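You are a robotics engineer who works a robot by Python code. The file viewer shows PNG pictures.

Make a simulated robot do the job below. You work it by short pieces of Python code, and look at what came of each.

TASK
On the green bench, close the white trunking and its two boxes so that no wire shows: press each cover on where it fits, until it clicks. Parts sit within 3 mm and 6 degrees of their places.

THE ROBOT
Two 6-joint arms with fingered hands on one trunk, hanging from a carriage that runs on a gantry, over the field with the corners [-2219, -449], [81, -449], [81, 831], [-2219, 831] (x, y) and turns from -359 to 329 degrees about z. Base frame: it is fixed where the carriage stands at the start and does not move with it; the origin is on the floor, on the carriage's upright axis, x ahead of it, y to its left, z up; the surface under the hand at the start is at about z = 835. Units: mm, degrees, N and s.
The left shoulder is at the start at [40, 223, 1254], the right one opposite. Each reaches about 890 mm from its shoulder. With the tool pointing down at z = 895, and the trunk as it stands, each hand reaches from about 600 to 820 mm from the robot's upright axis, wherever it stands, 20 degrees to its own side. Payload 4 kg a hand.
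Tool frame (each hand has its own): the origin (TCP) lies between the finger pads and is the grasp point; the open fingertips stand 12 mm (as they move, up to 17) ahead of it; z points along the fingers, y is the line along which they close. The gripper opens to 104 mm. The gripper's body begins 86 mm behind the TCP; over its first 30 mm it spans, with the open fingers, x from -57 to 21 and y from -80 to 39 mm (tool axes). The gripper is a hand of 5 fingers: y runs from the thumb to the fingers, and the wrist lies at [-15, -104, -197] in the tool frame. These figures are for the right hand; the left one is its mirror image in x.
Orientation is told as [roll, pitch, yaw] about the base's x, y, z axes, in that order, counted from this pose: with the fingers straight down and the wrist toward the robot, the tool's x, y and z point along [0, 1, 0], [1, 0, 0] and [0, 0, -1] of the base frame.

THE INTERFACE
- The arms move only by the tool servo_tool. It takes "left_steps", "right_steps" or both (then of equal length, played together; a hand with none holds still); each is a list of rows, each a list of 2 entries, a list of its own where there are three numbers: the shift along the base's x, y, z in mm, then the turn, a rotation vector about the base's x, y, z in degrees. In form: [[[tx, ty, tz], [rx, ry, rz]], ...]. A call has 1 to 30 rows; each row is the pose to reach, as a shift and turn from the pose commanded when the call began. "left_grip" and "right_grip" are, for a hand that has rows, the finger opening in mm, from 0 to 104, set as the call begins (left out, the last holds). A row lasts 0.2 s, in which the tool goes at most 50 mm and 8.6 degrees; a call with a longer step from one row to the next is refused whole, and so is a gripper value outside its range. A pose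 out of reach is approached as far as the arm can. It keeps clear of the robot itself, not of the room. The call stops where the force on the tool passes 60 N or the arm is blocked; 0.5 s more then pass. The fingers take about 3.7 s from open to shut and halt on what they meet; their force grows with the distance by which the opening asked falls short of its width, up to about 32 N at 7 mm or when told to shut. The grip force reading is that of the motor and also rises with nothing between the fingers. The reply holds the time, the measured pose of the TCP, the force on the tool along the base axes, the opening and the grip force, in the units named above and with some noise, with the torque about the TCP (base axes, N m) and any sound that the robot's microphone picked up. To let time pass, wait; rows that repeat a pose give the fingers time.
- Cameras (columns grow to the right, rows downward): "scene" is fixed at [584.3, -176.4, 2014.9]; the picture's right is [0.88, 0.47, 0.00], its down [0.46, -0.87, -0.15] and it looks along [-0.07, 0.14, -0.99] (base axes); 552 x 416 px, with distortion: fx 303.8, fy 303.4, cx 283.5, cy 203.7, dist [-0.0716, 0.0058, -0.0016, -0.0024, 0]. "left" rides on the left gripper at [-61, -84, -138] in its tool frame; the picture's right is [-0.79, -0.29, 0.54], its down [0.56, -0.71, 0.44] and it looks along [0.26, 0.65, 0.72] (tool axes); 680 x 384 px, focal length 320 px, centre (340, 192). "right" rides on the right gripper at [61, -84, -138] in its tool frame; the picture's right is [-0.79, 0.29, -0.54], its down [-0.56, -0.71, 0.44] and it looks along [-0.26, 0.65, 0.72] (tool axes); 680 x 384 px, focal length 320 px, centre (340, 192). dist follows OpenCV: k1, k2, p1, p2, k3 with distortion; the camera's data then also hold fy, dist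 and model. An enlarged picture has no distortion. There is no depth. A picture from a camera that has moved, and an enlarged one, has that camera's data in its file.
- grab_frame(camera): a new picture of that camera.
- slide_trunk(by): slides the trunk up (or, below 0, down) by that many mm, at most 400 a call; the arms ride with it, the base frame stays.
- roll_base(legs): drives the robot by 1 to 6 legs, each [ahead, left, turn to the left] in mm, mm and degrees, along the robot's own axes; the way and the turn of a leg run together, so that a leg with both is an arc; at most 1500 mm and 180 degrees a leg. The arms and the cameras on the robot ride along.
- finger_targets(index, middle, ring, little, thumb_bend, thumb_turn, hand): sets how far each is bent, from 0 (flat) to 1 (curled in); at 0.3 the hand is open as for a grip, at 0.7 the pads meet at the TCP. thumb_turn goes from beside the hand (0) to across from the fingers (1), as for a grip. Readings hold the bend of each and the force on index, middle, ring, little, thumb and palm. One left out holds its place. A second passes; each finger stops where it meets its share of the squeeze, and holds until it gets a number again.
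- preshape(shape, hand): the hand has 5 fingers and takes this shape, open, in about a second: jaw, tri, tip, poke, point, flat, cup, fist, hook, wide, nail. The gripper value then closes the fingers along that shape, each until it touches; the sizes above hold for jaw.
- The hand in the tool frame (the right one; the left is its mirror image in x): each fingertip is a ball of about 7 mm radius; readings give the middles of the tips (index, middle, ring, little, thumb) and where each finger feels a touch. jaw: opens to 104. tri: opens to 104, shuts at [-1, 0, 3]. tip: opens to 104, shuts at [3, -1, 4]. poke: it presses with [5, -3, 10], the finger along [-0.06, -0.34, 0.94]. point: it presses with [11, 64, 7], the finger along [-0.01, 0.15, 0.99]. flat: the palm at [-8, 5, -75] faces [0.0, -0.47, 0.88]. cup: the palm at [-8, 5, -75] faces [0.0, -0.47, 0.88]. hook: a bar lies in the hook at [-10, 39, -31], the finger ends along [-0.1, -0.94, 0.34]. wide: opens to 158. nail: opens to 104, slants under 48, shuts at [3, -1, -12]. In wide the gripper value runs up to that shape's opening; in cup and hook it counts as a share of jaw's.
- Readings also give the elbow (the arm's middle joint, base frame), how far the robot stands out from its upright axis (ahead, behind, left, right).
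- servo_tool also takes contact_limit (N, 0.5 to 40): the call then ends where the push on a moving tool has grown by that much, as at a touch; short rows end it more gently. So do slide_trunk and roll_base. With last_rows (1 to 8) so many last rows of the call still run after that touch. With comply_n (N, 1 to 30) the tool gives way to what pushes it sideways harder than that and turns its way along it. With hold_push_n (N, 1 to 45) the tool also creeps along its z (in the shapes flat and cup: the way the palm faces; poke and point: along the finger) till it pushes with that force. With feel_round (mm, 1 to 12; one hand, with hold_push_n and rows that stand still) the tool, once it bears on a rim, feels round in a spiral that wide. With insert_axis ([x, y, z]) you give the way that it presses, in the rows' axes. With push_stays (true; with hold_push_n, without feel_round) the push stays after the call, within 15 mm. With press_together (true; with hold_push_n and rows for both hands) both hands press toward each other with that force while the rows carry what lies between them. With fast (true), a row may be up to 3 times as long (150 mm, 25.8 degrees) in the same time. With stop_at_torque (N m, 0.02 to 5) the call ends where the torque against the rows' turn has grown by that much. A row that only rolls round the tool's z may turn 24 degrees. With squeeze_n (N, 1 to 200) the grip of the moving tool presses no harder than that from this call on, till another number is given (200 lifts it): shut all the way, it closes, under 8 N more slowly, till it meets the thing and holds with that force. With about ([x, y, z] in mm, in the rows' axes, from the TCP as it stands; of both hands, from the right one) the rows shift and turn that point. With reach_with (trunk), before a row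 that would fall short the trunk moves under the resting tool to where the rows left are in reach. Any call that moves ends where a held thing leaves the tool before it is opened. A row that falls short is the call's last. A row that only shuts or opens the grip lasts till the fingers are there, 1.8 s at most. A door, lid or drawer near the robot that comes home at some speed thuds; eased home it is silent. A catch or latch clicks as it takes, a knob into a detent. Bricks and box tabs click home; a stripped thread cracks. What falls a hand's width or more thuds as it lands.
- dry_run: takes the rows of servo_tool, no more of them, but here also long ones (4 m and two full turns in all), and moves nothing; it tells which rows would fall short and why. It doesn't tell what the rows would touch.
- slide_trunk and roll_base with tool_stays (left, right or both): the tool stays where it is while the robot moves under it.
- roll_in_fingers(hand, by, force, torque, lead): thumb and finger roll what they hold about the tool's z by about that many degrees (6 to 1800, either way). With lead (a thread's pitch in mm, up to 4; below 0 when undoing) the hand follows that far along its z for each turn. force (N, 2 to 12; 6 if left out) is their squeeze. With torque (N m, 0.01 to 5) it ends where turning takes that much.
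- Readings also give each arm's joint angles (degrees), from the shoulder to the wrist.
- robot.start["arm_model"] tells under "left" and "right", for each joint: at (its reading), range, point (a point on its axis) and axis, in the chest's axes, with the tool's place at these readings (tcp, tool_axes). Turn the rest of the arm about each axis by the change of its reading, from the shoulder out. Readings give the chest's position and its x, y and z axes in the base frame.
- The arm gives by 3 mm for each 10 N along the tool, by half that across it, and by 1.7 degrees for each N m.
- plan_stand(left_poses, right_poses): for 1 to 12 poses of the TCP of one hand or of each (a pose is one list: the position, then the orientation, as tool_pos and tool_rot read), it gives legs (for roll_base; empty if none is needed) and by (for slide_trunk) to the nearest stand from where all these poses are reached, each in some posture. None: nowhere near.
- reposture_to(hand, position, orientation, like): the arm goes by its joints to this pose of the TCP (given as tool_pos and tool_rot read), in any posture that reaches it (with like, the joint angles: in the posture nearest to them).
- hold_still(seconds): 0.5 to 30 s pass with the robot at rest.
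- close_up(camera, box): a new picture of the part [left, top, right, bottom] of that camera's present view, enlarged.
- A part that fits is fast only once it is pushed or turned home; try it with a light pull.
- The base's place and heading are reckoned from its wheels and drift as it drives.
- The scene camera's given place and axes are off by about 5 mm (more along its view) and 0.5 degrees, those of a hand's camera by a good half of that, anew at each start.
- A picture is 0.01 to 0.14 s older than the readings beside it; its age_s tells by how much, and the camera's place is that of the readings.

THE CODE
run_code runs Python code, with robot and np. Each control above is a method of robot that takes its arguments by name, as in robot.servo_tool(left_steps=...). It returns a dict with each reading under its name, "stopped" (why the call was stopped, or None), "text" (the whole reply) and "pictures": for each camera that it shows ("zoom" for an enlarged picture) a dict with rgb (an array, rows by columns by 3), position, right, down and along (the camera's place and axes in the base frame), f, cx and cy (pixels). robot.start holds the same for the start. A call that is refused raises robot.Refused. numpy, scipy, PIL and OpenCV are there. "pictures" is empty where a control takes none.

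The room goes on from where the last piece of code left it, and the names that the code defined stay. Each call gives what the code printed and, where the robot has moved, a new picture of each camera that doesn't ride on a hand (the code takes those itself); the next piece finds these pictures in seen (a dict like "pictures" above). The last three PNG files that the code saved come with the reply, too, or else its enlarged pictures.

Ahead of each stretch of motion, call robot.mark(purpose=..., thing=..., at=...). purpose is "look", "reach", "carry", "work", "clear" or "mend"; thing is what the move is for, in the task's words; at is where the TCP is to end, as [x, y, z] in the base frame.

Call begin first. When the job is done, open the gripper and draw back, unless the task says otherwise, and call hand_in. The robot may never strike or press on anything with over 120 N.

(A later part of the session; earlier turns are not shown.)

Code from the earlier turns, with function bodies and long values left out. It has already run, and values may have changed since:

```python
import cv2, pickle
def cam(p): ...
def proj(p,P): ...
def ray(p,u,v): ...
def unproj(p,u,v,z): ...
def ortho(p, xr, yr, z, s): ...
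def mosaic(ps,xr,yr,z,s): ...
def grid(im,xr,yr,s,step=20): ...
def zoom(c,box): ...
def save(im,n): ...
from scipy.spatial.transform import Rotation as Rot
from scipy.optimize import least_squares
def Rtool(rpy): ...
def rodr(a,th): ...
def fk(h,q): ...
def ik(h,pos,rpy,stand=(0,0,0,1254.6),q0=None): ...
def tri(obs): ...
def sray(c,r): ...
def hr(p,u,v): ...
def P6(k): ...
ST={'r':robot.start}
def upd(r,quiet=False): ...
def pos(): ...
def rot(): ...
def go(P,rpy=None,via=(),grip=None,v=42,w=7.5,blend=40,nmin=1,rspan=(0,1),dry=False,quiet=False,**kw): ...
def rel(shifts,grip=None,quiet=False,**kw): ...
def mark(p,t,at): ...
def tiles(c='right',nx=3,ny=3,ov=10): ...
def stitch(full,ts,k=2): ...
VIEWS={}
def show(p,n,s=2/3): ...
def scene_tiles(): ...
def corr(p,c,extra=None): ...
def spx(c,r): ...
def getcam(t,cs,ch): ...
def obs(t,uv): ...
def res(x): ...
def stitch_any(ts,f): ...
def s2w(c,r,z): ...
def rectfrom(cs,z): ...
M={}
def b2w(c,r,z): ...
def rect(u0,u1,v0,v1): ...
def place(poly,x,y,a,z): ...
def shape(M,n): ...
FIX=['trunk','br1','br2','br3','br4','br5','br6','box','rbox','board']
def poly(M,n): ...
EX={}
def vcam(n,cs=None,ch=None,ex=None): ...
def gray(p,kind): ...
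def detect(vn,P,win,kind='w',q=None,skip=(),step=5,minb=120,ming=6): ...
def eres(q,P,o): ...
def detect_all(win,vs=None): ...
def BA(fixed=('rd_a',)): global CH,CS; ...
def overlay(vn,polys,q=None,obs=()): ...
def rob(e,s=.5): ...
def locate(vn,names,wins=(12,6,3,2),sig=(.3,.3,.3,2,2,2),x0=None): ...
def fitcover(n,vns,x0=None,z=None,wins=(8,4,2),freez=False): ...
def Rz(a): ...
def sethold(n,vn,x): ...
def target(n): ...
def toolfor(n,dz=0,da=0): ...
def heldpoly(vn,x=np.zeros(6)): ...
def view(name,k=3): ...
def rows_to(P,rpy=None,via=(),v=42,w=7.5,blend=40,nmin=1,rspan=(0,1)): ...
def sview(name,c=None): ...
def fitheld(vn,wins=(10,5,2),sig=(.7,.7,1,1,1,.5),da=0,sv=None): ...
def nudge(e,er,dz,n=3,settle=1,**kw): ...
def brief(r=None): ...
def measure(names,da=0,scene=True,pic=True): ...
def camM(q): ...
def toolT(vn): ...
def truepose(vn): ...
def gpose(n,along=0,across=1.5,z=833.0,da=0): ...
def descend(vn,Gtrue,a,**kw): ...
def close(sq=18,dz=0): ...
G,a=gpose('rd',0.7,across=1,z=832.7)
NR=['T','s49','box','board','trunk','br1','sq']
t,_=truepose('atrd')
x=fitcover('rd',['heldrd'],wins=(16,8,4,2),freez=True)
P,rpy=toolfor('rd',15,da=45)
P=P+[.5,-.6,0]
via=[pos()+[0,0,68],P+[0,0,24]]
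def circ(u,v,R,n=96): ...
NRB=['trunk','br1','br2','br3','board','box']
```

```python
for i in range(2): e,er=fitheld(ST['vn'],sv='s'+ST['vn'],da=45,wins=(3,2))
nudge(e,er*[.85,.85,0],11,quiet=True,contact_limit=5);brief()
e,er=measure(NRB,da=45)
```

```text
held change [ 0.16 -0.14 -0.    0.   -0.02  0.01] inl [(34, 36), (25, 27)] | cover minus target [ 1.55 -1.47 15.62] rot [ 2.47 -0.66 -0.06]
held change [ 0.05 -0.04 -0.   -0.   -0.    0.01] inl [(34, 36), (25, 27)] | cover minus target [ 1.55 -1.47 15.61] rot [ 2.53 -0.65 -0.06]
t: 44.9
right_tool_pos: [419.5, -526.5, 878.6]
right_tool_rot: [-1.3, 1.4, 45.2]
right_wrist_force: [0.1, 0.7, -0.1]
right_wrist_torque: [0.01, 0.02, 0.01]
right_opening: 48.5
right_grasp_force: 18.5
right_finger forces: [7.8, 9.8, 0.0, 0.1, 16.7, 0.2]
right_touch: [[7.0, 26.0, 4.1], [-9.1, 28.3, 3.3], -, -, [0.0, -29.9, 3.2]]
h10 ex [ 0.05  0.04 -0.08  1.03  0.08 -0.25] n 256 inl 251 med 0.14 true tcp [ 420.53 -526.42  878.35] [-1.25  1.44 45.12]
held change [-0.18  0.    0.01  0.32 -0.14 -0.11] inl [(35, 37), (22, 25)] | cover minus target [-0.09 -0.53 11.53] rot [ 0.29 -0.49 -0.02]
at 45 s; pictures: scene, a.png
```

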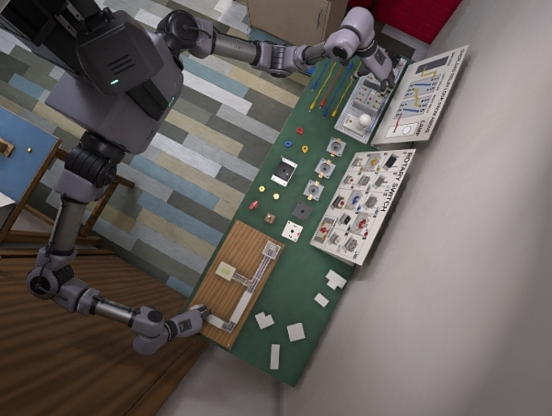

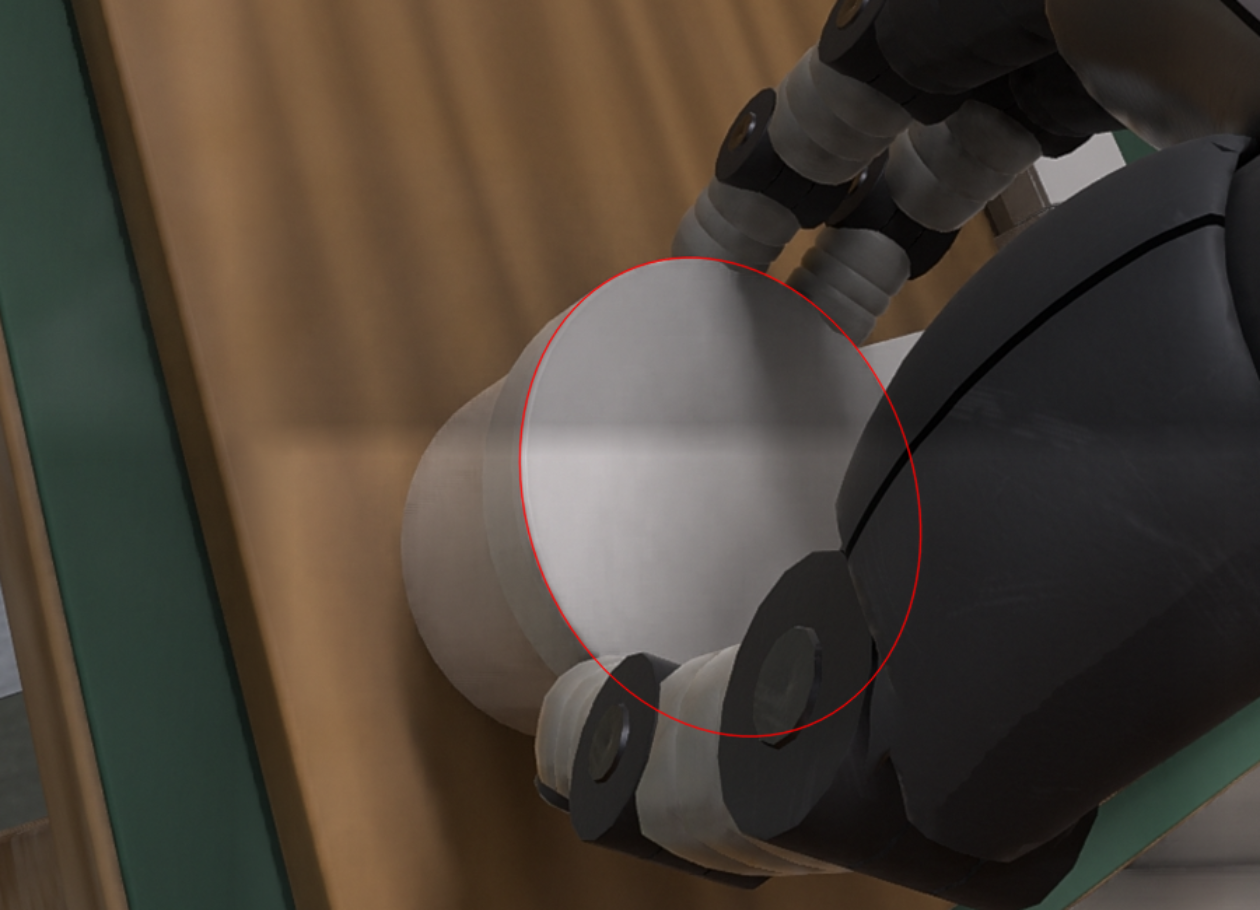

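```python
def lower(e,er,to=0.5,lim=5):
    D=e[2]-to;n=max(2,int(np.ceil(D/2.5)))
    rows=[np.r_[-e[:2]*min(1,(i+1)/1.5),-D*((i+1)/n)**1.3,-np.array(er)*min(1,(i+1)/1.5)] for i in range(n)]
    rel(rows,contact_limit=lim,quiet=True);brief()
lower(e,er*[.5,.5,0])
e,er=measure(NRB,da=45)
```

```text
t: 46.3
right_tool_pos: [419.5, -525.3, 868.9]
right_tool_rot: [-1.3, 1.9, 45.1]
right_wrist_force: [0.1, -1.3, 0.1]
right_wrist_torque: [0.02, 0.04, -0.02]
right_opening: 48.4
right_grasp_force: 17.5
right_finger forces: [7.7, 9.8, 0.0, 0.0, 16.9, 0.0]
right_touch: [[5.3, 25.7, 2.9], [-9.0, 28.5, 3.1], -, -, [-0.6, -30.1, 3.0]]
h11 ex [ 0.16  0.03 -0.04 -0.04  1.21  0.62] n 275 inl 271 med 0.17 true tcp [ 419.46 -524.09  869.52] [-1.14  1.93 45.06]
held change [-0.16  0.16 -0.01 -0.16 -0.02 -0.08] inl [(39, 39), (24, 31)] | cover minus target [-0.52  0.15  1.83] rot [-0.18 -0.06  0.02]
at 46 s; pictures: scene, a.png
```

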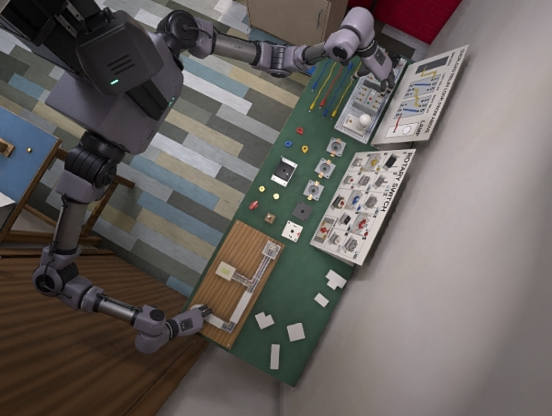

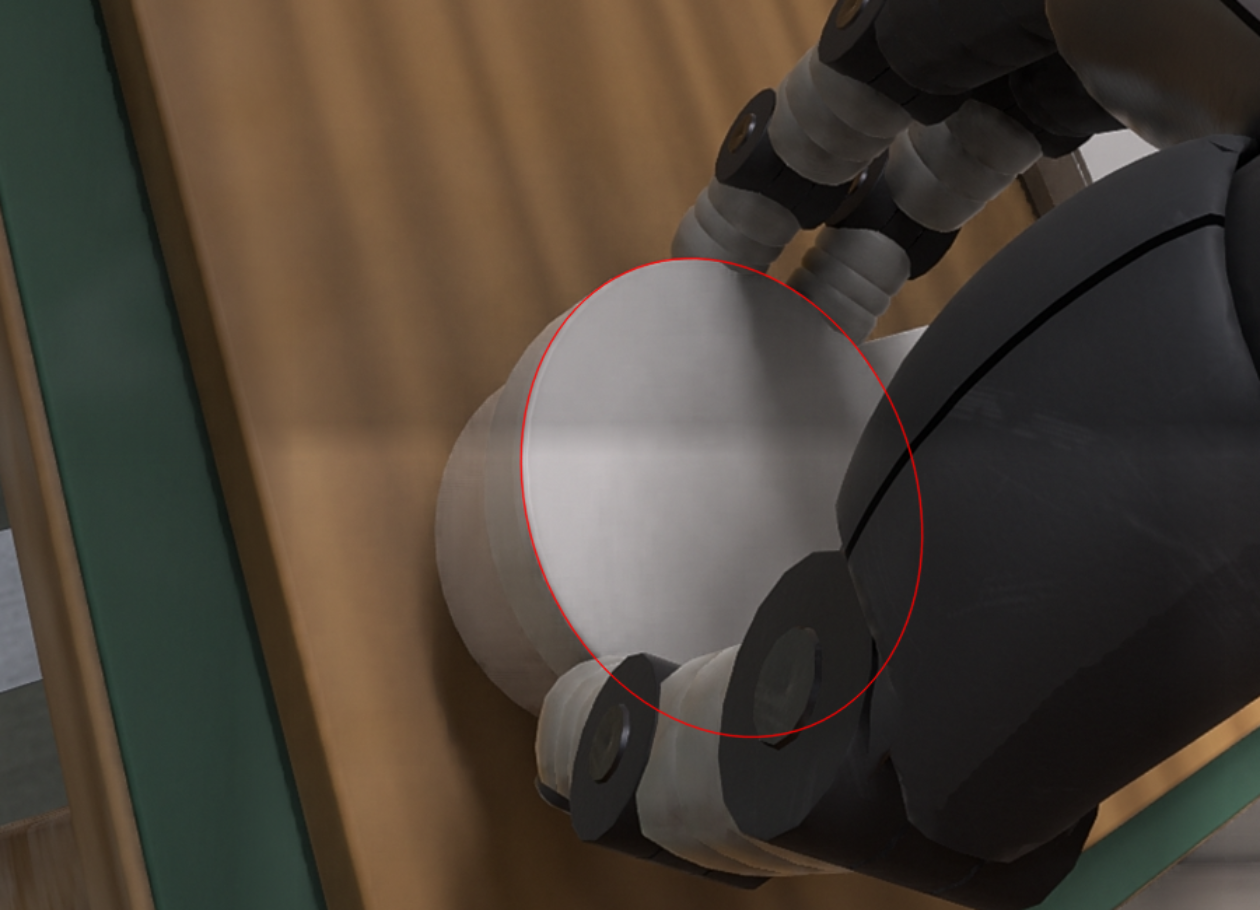

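```python
def press(thing,e,depth=15,lim=17):
    mark('work',thing,pos()+[0,0,-e[2]-1])
    D=e[2]+depth;n=int(np.ceil(D/2.2))
    rel([[-.6*e[0],-.6*e[1],-D*(i+1)/n] for i in range(n)],contact_limit=lim,quiet=True);brief()
press('round lid',e)
e,er=measure(NRB,da=45)
```

```text
t: 48.1
right_tool_pos: [419.9, -525.6, 865.6]
right_tool_rot: [-1.2, 1.6, 45.2]
right_wrist_force: [-2.1, -1.0, 5.0]
right_wrist_torque: [0.14, -0.18, -0.01]
right_opening: 47.8
right_grasp_force: 17.9
right_finger forces: [7.4, 9.2, 0.0, 0.0, 18.1, 0.1]
right_touch: [[6.7, 24.9, 4.8], [-9.9, 26.4, 2.4], -, -, [-0.1, -30.0, 1.1]]
heard: snap
stopped in row 7 (right hand): the force on the tool changed by as much as was asked; the commanded pose now lies on the row's line, as far along as the tool got
h12 ex [ 0.03  0.04  0.15  0.09  0.75 -0.24] n 278 inl 270 med 0.18 true tcp [ 419.99 -524.85  865.36] [-1.17  1.64 45.35]
held change [ 0.22 -0.03 -0.05 -0.66 -0.05 -1.84] inl [(39, 42), (11, 17)] | cover minus target [ 0.93  0.18 -0.94] rot [ 0.21 -0.18 -0.  ]
at 48 s; pictures: scene, a.png
```

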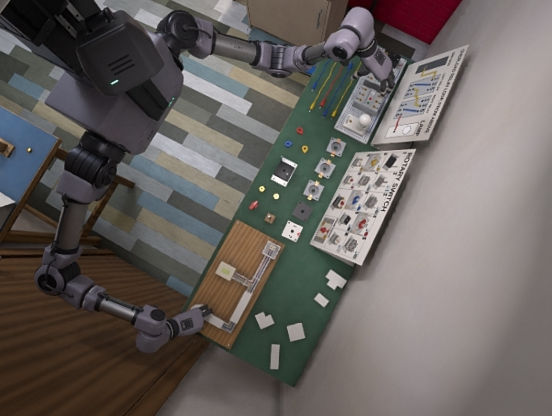

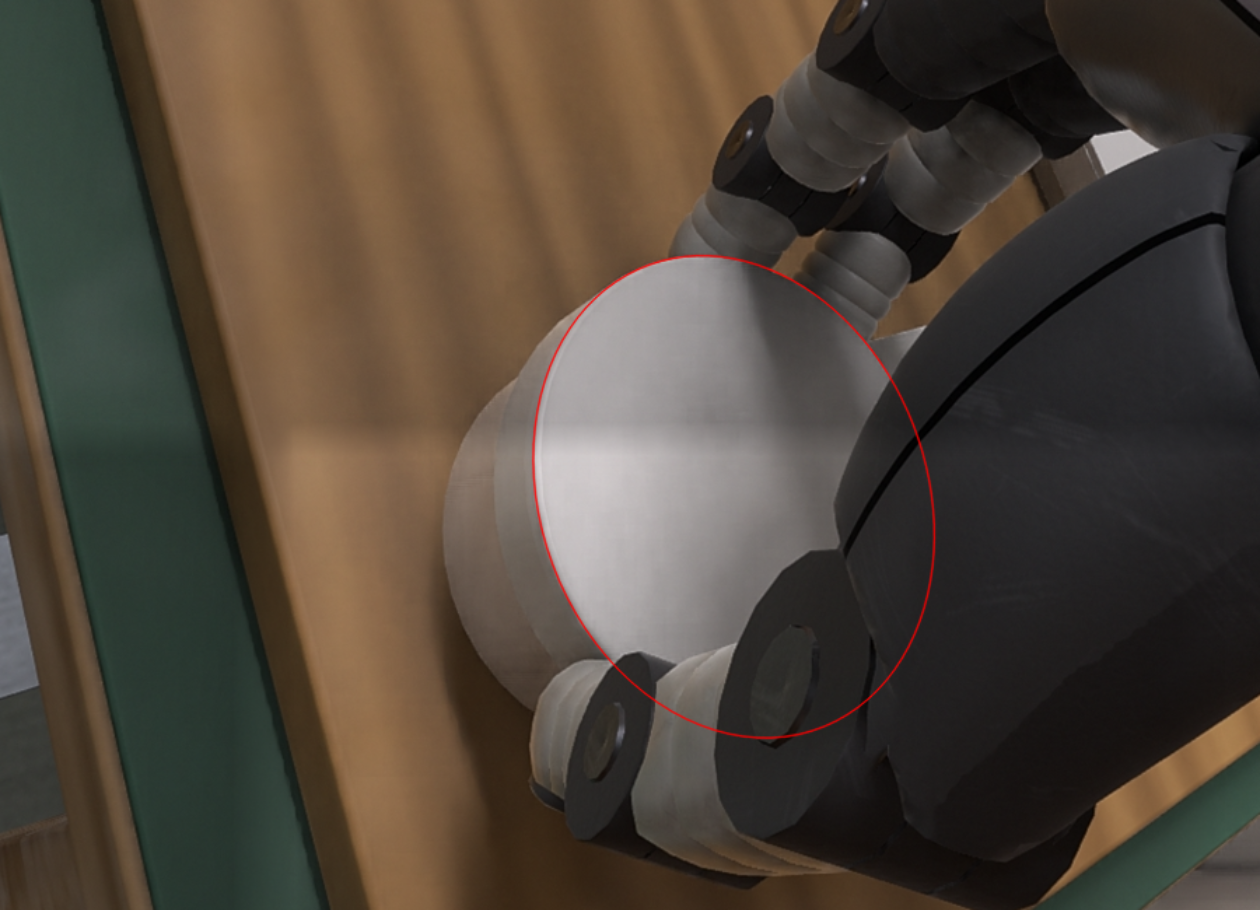

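```python
def pull(thing,d=None):
    if d is None: d=float(np.clip((ST['r']['right_wrist_force'][2]+4.5)*.55,3,9))
    mark('work',thing,pos()+[0,0,1])
    r=rel([[0,0,d/2],[0,0,d],[0,0,d],[0,0,d]],quiet=True);brief()
    return r['right_mean force'][2]
f=pull('round lid')
assert f<-1.5 and 'heard' not in ST['r']
mark('clear','round lid',pos()+[6,2,26])
rel([[0,0,-1.5],[0,0,-1.5],[0,0,3],[1,0,15],[6,2,26]],grip=70,quiet=True);brief()
G,a=gpose('L',28.5,across=1,z=834.5);P=G+[.5,-.7,26]
mark('reach','elbow cover',G)
via=[P+[-10,-4,38]]
go(P,[0,0,a],via=via,dry=True,rspan=(0,.9),blend=35)
```

```text
t: 49.2
right_tool_pos: [419.9, -526.1, 865.7]
right_tool_rot: [-1.0, 1.5, 45.1]
right_wrist_force: [-0.6, -0.1, -7.1]
right_mean force: [-0.77, 0.0, -6.22]
right_wrist_torque: [0.16, -0.18, 0.01]
right_opening: 47.2
right_grasp_force: 18.3
right_finger forces: [7.3, 9.5, 0.0, 0.0, 18.1, 0.0]
right_touch: [[6.5, 26.5, 4.7], [-10.7, 27.2, 3.6], -, -, [0.5, -30.0, 1.1]]
t: 50.7
right_tool_pos: [426.0, -523.7, 894.9]
right_tool_rot: [-1.1, 2.0, 45.2]
right_wrist_force: [0.0, -0.3, -0.5]
right_wrist_torque: [-0.02, 0.02, 0.05]
right_opening: 70.4
right_grasp_force: 0.0
right_finger forces: [0.1, 0.0, 0.0, 0.0, 0.0, 0.1]
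16 every row is in reach
right fingertips at the last pose, as now bent (base frame): [[712.0, -453.0, 856.0], [700.0, -468.0, 856.0], [651.0, -450.0, 916.0], [640.0, -462.0, 923.0], [639.0, -408.0, 857.0]]
at 51 s; pictures: scene
```

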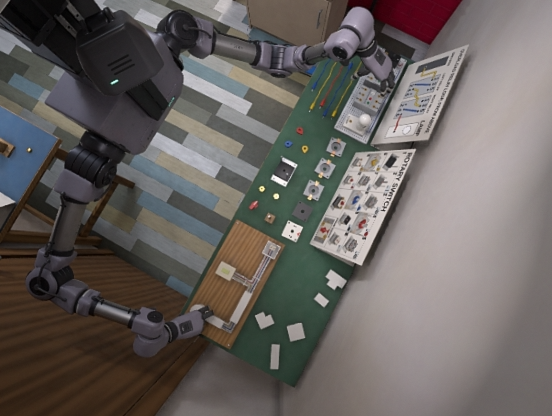

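```python
go(P,[0,0,a],via=via,rspan=(0,.9),blend=35,grip=49,quiet=True);brief()
NLp=['sq','m89','s49','T','board']
v=view('preL');locate('preL',NLp+['L']);print(truepose('preL'))
x=fitcover('L',['preL'])
show(overlay('preL',[poly(M,n) for n in NLp+['L']]),'a.png')
sview('s5');save(VIEWS['s5']['rgb'][100:1050,50:1200],'b.png')
```

```text
t: 54.2
right_tool_pos: [673.9, -434.1, 860.4]
right_tool_rot: [-0.1, 0.1, -37.7]
right_wrist_force: [0.5, -0.2, 0.4]
right_wrist_torque: [0.02, -0.04, -0.03]
right_opening: 48.5
right_grasp_force: 0.1
right_finger forces: [0.1, 0.0, 0.1, 0.1, 0.0, 0.0]
preL ex [-0.07 -0.08 -0.08 -0.88 -0.14 -0.1 ] n 291 inl 270 med 0.28 true tcp [ 673.02 -434.24  860.3 ] [ -0.17   0.02 -37.78]
(array([ 673.07, -433.46,  860.16]), array([ -0.13,  -0.13, -37.61]))
L [ 654.9  -455.35  -37.39  836.17] n 114 inl 93 med 0.28
at 54 s; pictures: scene, a.png, b.png
```

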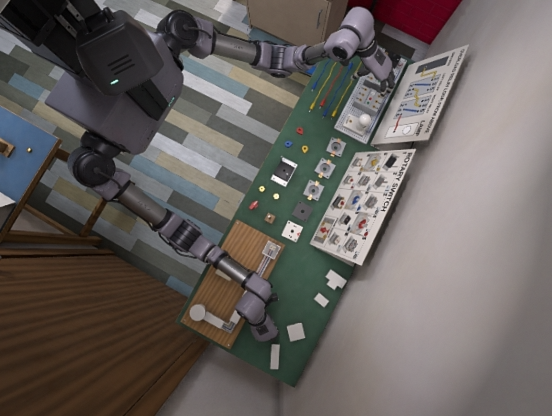

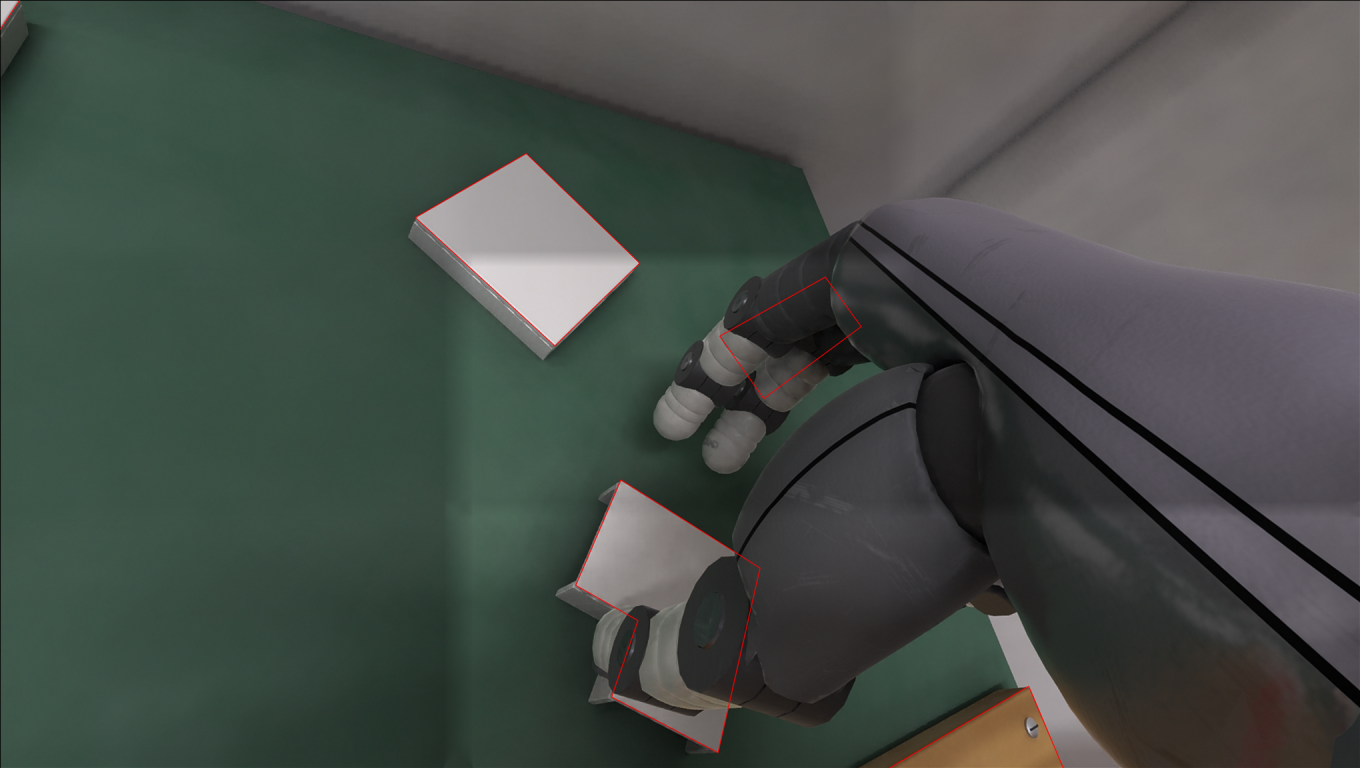

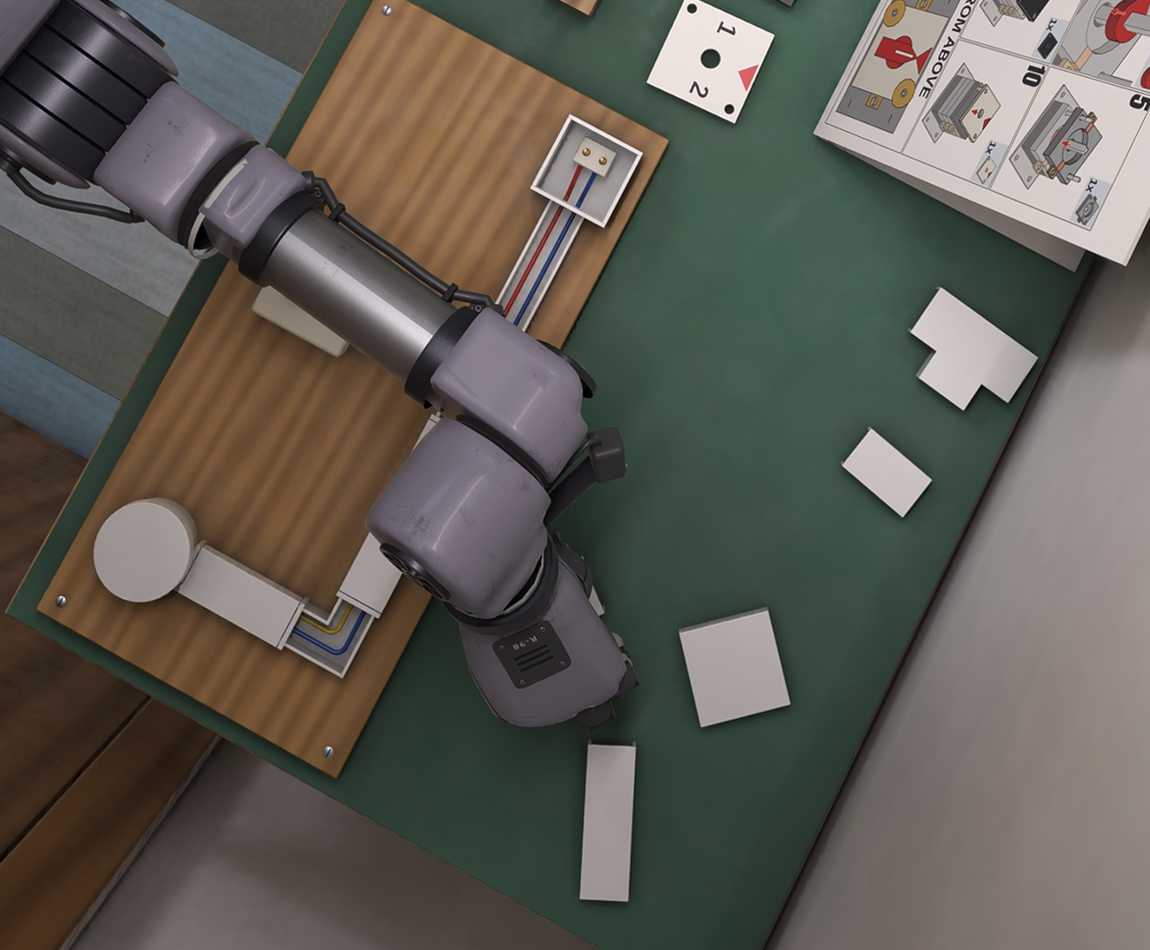

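```python
descend('preL',G,a)
v=view('atL');locate('atL',NLp);t,_=truepose('atL');print(t,G)
x=fitcover('L',['atL'],wins=(16,8,4,2));print('tcp in cover frame',Rz(x[2]).T@(t-[x[0],x[1],x[3]]))
save(cv2.resize(overlay('atL',[place(shape(M,'L')[0],*x)])[500:1150,500:1400],None,fx=1.4,fy=1.4),'a.png')
```

```text
t: 55.4
right_tool_pos: [672.4, -433.9, 834.0]
right_tool_rot: [-0.1, 0.0, -37.5]
right_wrist_force: [-0.1, -0.8, 0.2]
right_wrist_torque: [0.0, -0.01, 0.03]
right_opening: 48.5
right_grasp_force: 0.2
right_finger forces: [0.0, 0.0, 0.1, 0.1, 0.0, 0.0]
atL ex [ 0.27 -0.08  0.06  0.32 -1.08  0.07] n 166 inl 166 med 0.07 true tcp [ 672.72 -434.98  834.07] [  0.17  -0.08 -37.44]
[ 671.85 -433.08  834.91] [ 672.9  -433.54  834.5 ]
L [ 654.61 -455.84  -37.35  836.17] n 83 inl 79 med 0.17
tcp in cover frame [-0.11 28.55 -1.26]
at 55 s; pictures: scene, a.png
```

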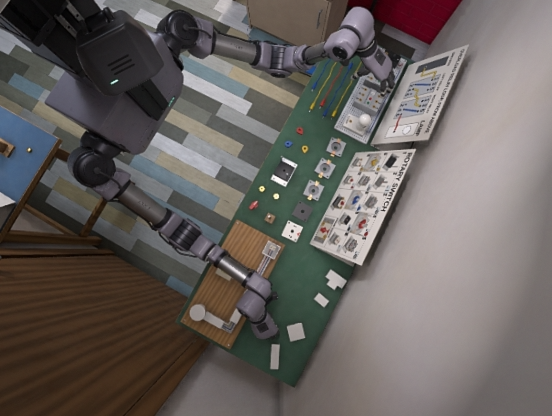

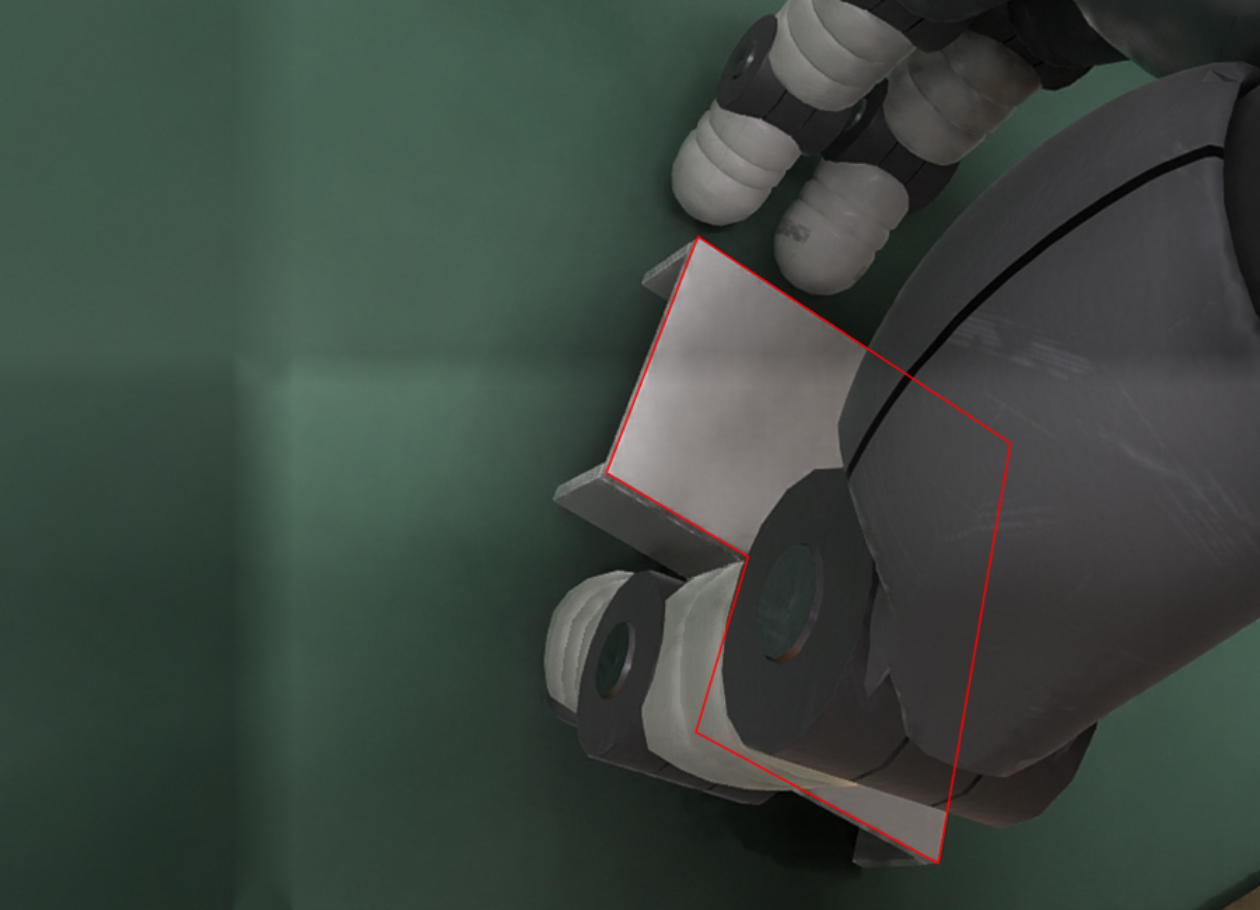

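```python
rel([[-.3,-1.4,-.5]]*5,grip=0,squeeze_n=18,quiet=True);brief()
v=view('heldL');locate('heldL',NLp);print(truepose('heldL'))
x=fitcover('L',['heldL'],x0=x[:3],wins=(16,8,4,2),freez=True);sethold('L','heldL',x)
fitheld('heldL',da=x[2]-M['ba'])
save(cv2.resize(overlay('heldL',[heldpoly('heldL')[0]])[500:1150,500:1400],None,fx=1.4,fy=1.4),'a.png')
P,rpy=toolfor('L',18);P=P+[.5,-.6,0];print(P,rpy)
via=[pos()+[0,0,58],P+[0,0,20]]
go(P,rpy,via=via,v=30,rspan=(.1,.9),dry=True)
```

```text
t: 56.8
right_tool_pos: [671.2, -434.1, 835.0]
right_tool_rot: [-0.1, -0.1, -37.6]
right_wrist_force: [-1.1, -0.3, -0.3]
right_mean force: [0.04, -0.19, 0.12]
right_wrist_torque: [0.02, -0.02, -0.03]
right_opening: 30.7
right_grasp_force: 18.4
right_finger forces: [7.7, 7.9, 0.1, 0.1, 15.6, 0.0]
right_touch: [[7.3, 17.8, 3.8], [-9.8, 18.1, 3.6], -, -, [0.0, -16.3, 2.7]]
heldL ex [ 0.19 -0.01  0.03  0.23 -1.05 -0.18] n 166 inl 166 med 0.05 true tcp [ 671.43 -435.15  834.82] [  0.09  -0.11 -37.57]
(array([ 671.77, -434.49,  834.1 ]), array([  0.05,  -0.02, -37.52]))
L [ 654.5  -456.17  -37.15  836.49] n 48 inl 41 med 0.14
in tool [-27.71  -0.49  -2.41]
held change [ 0.37  1.13 -0.53  0.08 -0.1   0.03] inl [(88, 95)] | cover minus target [101.59  73.35 -20.34] rot [ 0.98  0.67 -0.53]
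[ 553.89 -502.38  872.27] [-0.32 -1.15  0.28]
10 every row is in reach
right fingertips at the last pose, as now bent (base frame): [[577.0, -497.0, 868.0], [577.0, -514.0, 868.0], [547.0, -530.0, 930.0], [544.0, -546.0, 936.0], [533.0, -504.0, 868.0]]
at 57 s; pictures: scene, a.png
```

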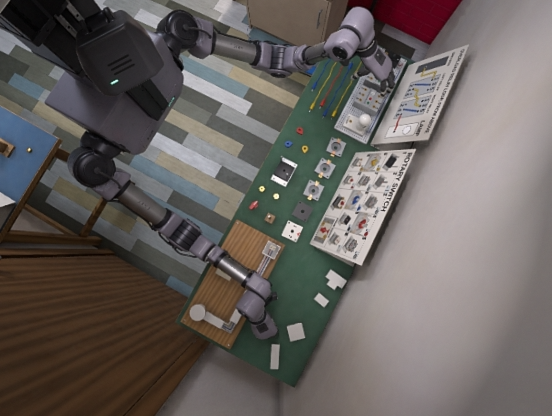

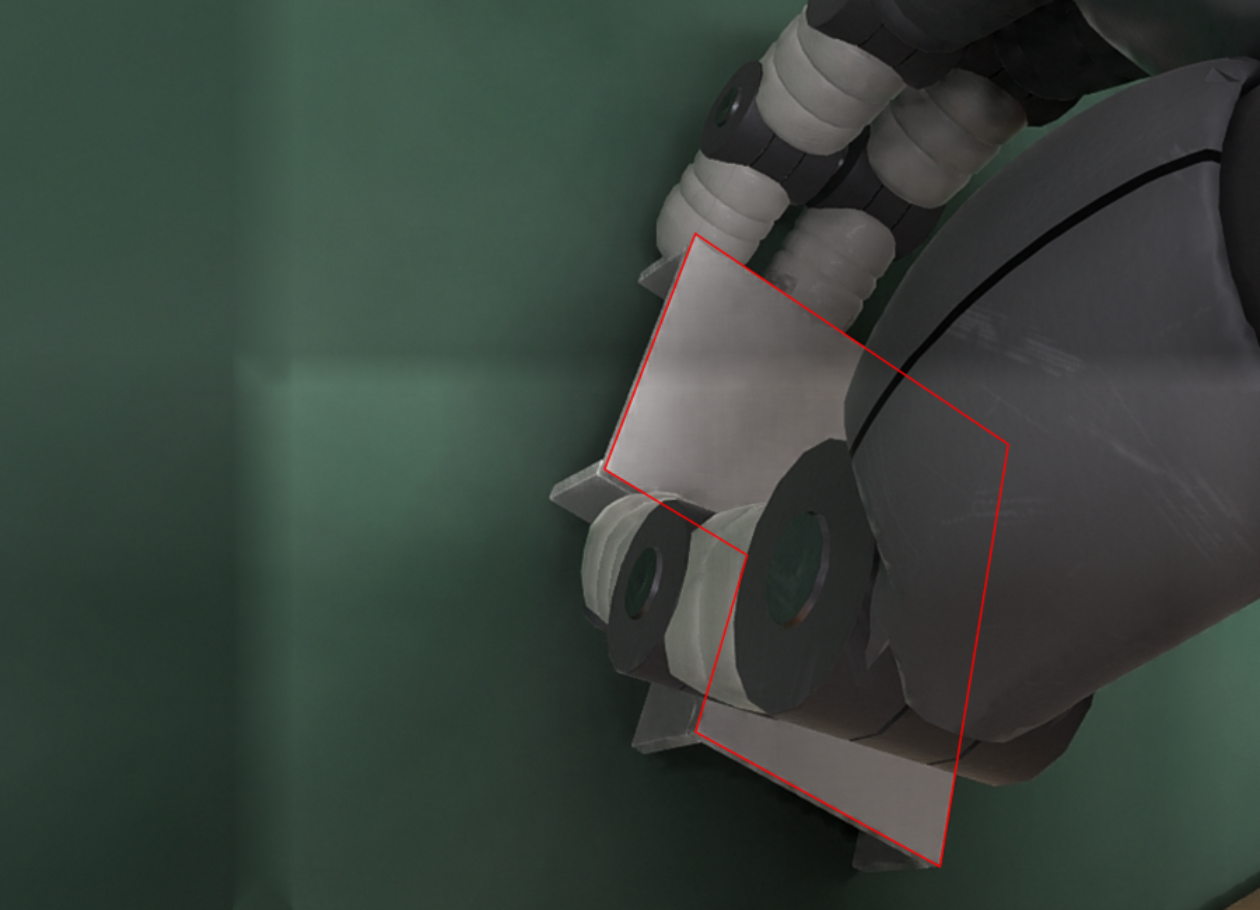

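```python
_poly=poly
def poly(M,n):
    if n.startswith('P_'):
        c,a=target(n[2:]);return place(shape(M,n[2:])[0],c[0],c[1],a,c[2])
    if n=='trunk' and M.get('cut'):
        h=M['w']/2;B=M['Wbox']/2
        return place([(h,-28),(h,M['vbox']-B),(-h,M['vbox']-B),(-h,h),(-80,h),(-80,-h),(-h,-h),(-h,-27),(-h,-28)],M['bx'],M['by'],M['ba'],M['zt'])
    return _poly(M,n)
M['cut']=1
def locate(vn,names,wins=(14,6,3,2),sig=(.3,.3,.3,2,2,2),x0=None):
    x=np.zeros(6) if x0 is None else np.array(x0,float);Ps={n:poly(M,n) for n in names}
    for win in wins:
        q=vcam(vn,ex=x);ob={n:detect(vn,Ps[n],win,'r' if n=='board' else 'w',q=q,skip=(1,4,8) if n=='trunk' else (0,2) if n in('P_long','P_m68','P_m89','P_s49') else (),minb=80) for n in names}
        def f(x):
            q=vcam(vn,ex=x);f.e=np.concatenate([eres(q,Ps[n],o) for n,o in ob.items() if len(o)])
            return np.r_[rob(f.e,win/4),x/sig]
        x=least_squares(f,x).x
    EX[vn]=x;print(vn,'ex',x,'n',len(f.e),'inl',int((np.abs(f.e)<.7).sum()),'med',round(np.median(np.abs(f.e)),2),'true',*truepose(vn))
    return ob
P=P+[0,0,2]
mark('carry','elbow cover',toolfor('L')[0])
go(P,rpy,via=via,v=30,rspan=(.1,.9),quiet=True);brief()
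NLL=['trunk','br1','br2','br3','board','sq','P_long','m89']
e,er=measure(NLL)
show(overlay(ST['vn'],[poly(M,n) for n in NLL]),'b.png');save(overlay('s'+ST['vn'],[heldpoly(ST['vn'])[0]]),'c.png')
```

```text
t: 59.2
right_tool_pos: [556.9, -503.2, 872.1]
right_tool_rot: [-0.3, -0.7, 0.0]
right_wrist_force: [0.0, -0.3, -0.6]
right_wrist_torque: [-0.01, 0.0, -0.01]
right_opening: 28.9
right_grasp_force: 18.0
right_finger forces: [8.3, 8.4, 0.0, 0.1, 16.7, 0.0]
right_touch: [[7.8, 18.1, 3.3], [-9.9, 17.3, 4.7], -, -, [-0.4, -18.3, 2.9]]
h13 ex [ 0.04 -0.12 -0.01  1.34 -0.77  0.63] n 392 inl 376 med 0.13 true [ 556.35 -503.63  873.24] [-0.15 -0.74 -0.02]
held change [ 0.23 -0.02 -0.39  1.   -1.2  -0.81] inl [(85, 97), (7, 30)] | cover minus target [ 1.63 -0.86 19.68] rot [ 0.4   0.39 -0.69]
at 59 s; pictures: scene, a.png, b.png, c.png
```

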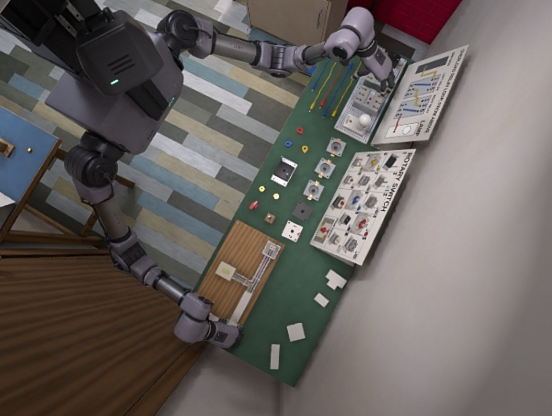

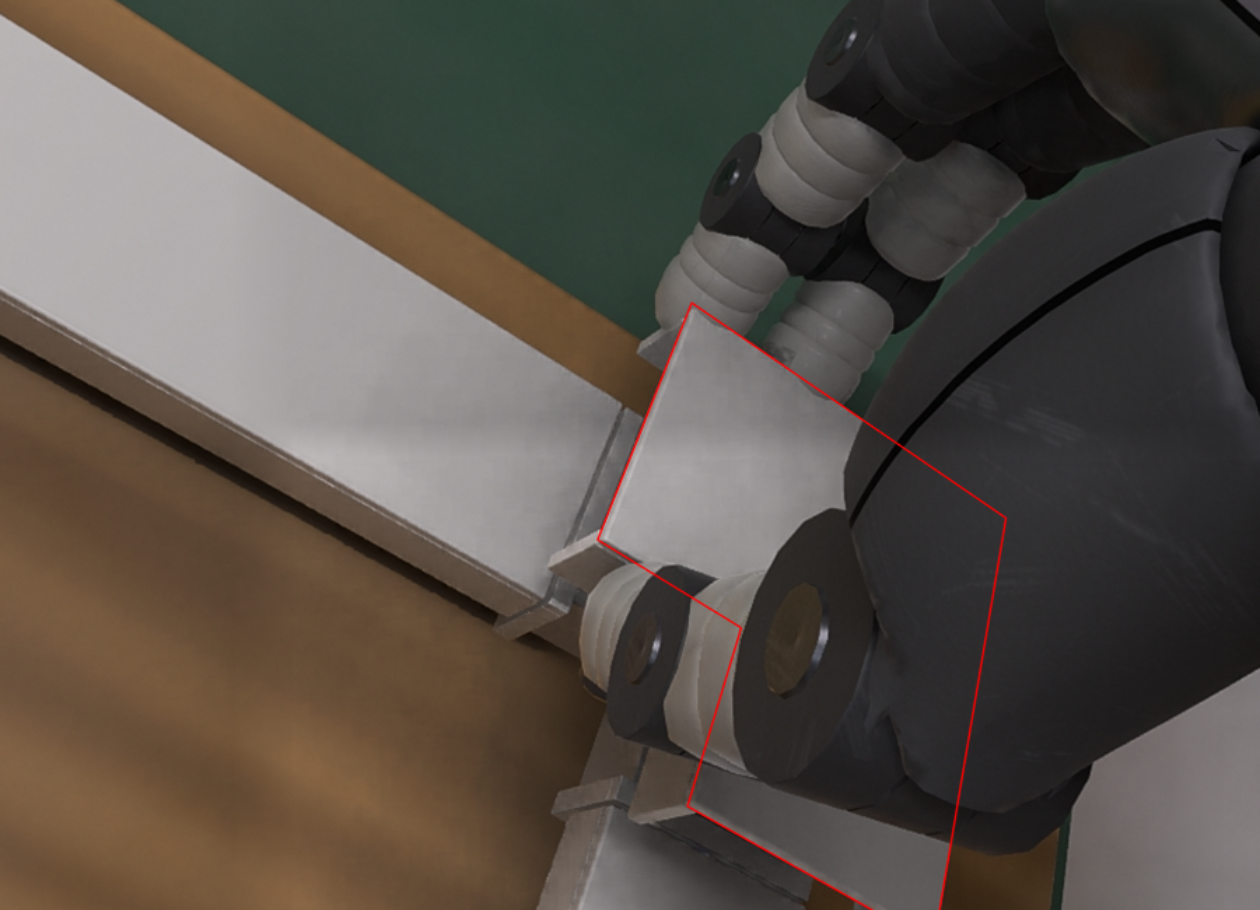

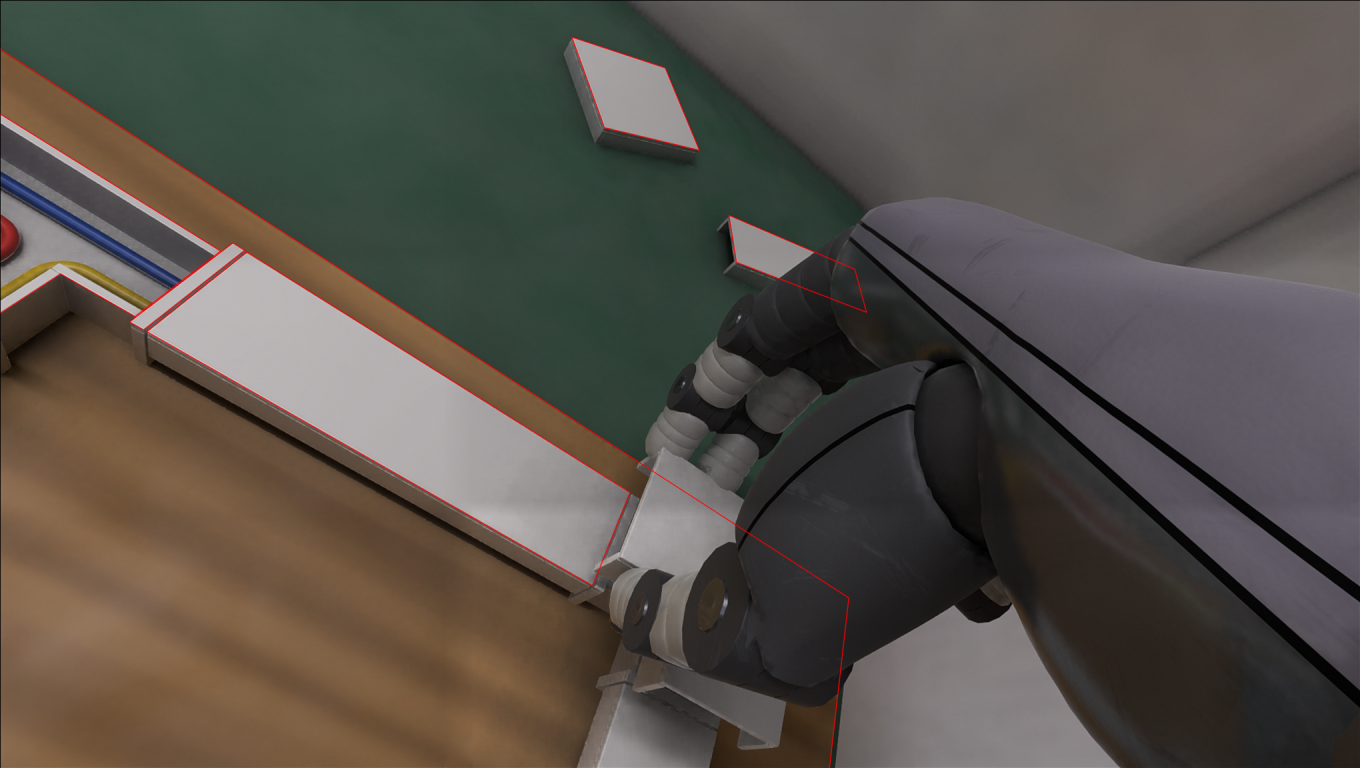

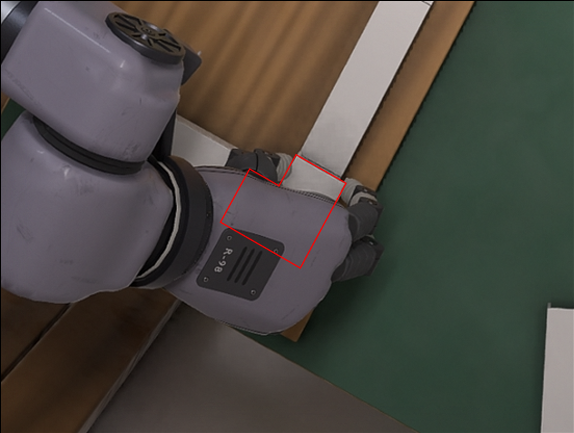

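```python
vn=ST['vn']
def crop(im,r0,r1,c0,c1,k): return cv2.resize(im[r0:r1,c0:c1],None,fx=k,fy=k,interpolation=cv2.INTER_CUBIC)
def gam(im,g=.8): return (255*(im/255.)**g).astype(np.uint8)
save(np.hstack([gam(crop(VIEWS[k_]['rgb'],650,900,870,1130,3)) for k_ in('heldL',vn)]),'a.png')
save(np.hstack([gam(crop(VIEWS[k_]['rgb'],950,1150,930,1190,3),.6) for k_ in('heldL',vn)]),'b.png')
save(crop(VIEWS['s'+vn]['rgb'],120,240,220,380,6),'c.png')
```

```text
at 59 s; pictures: a.png, b.png, c.png
```

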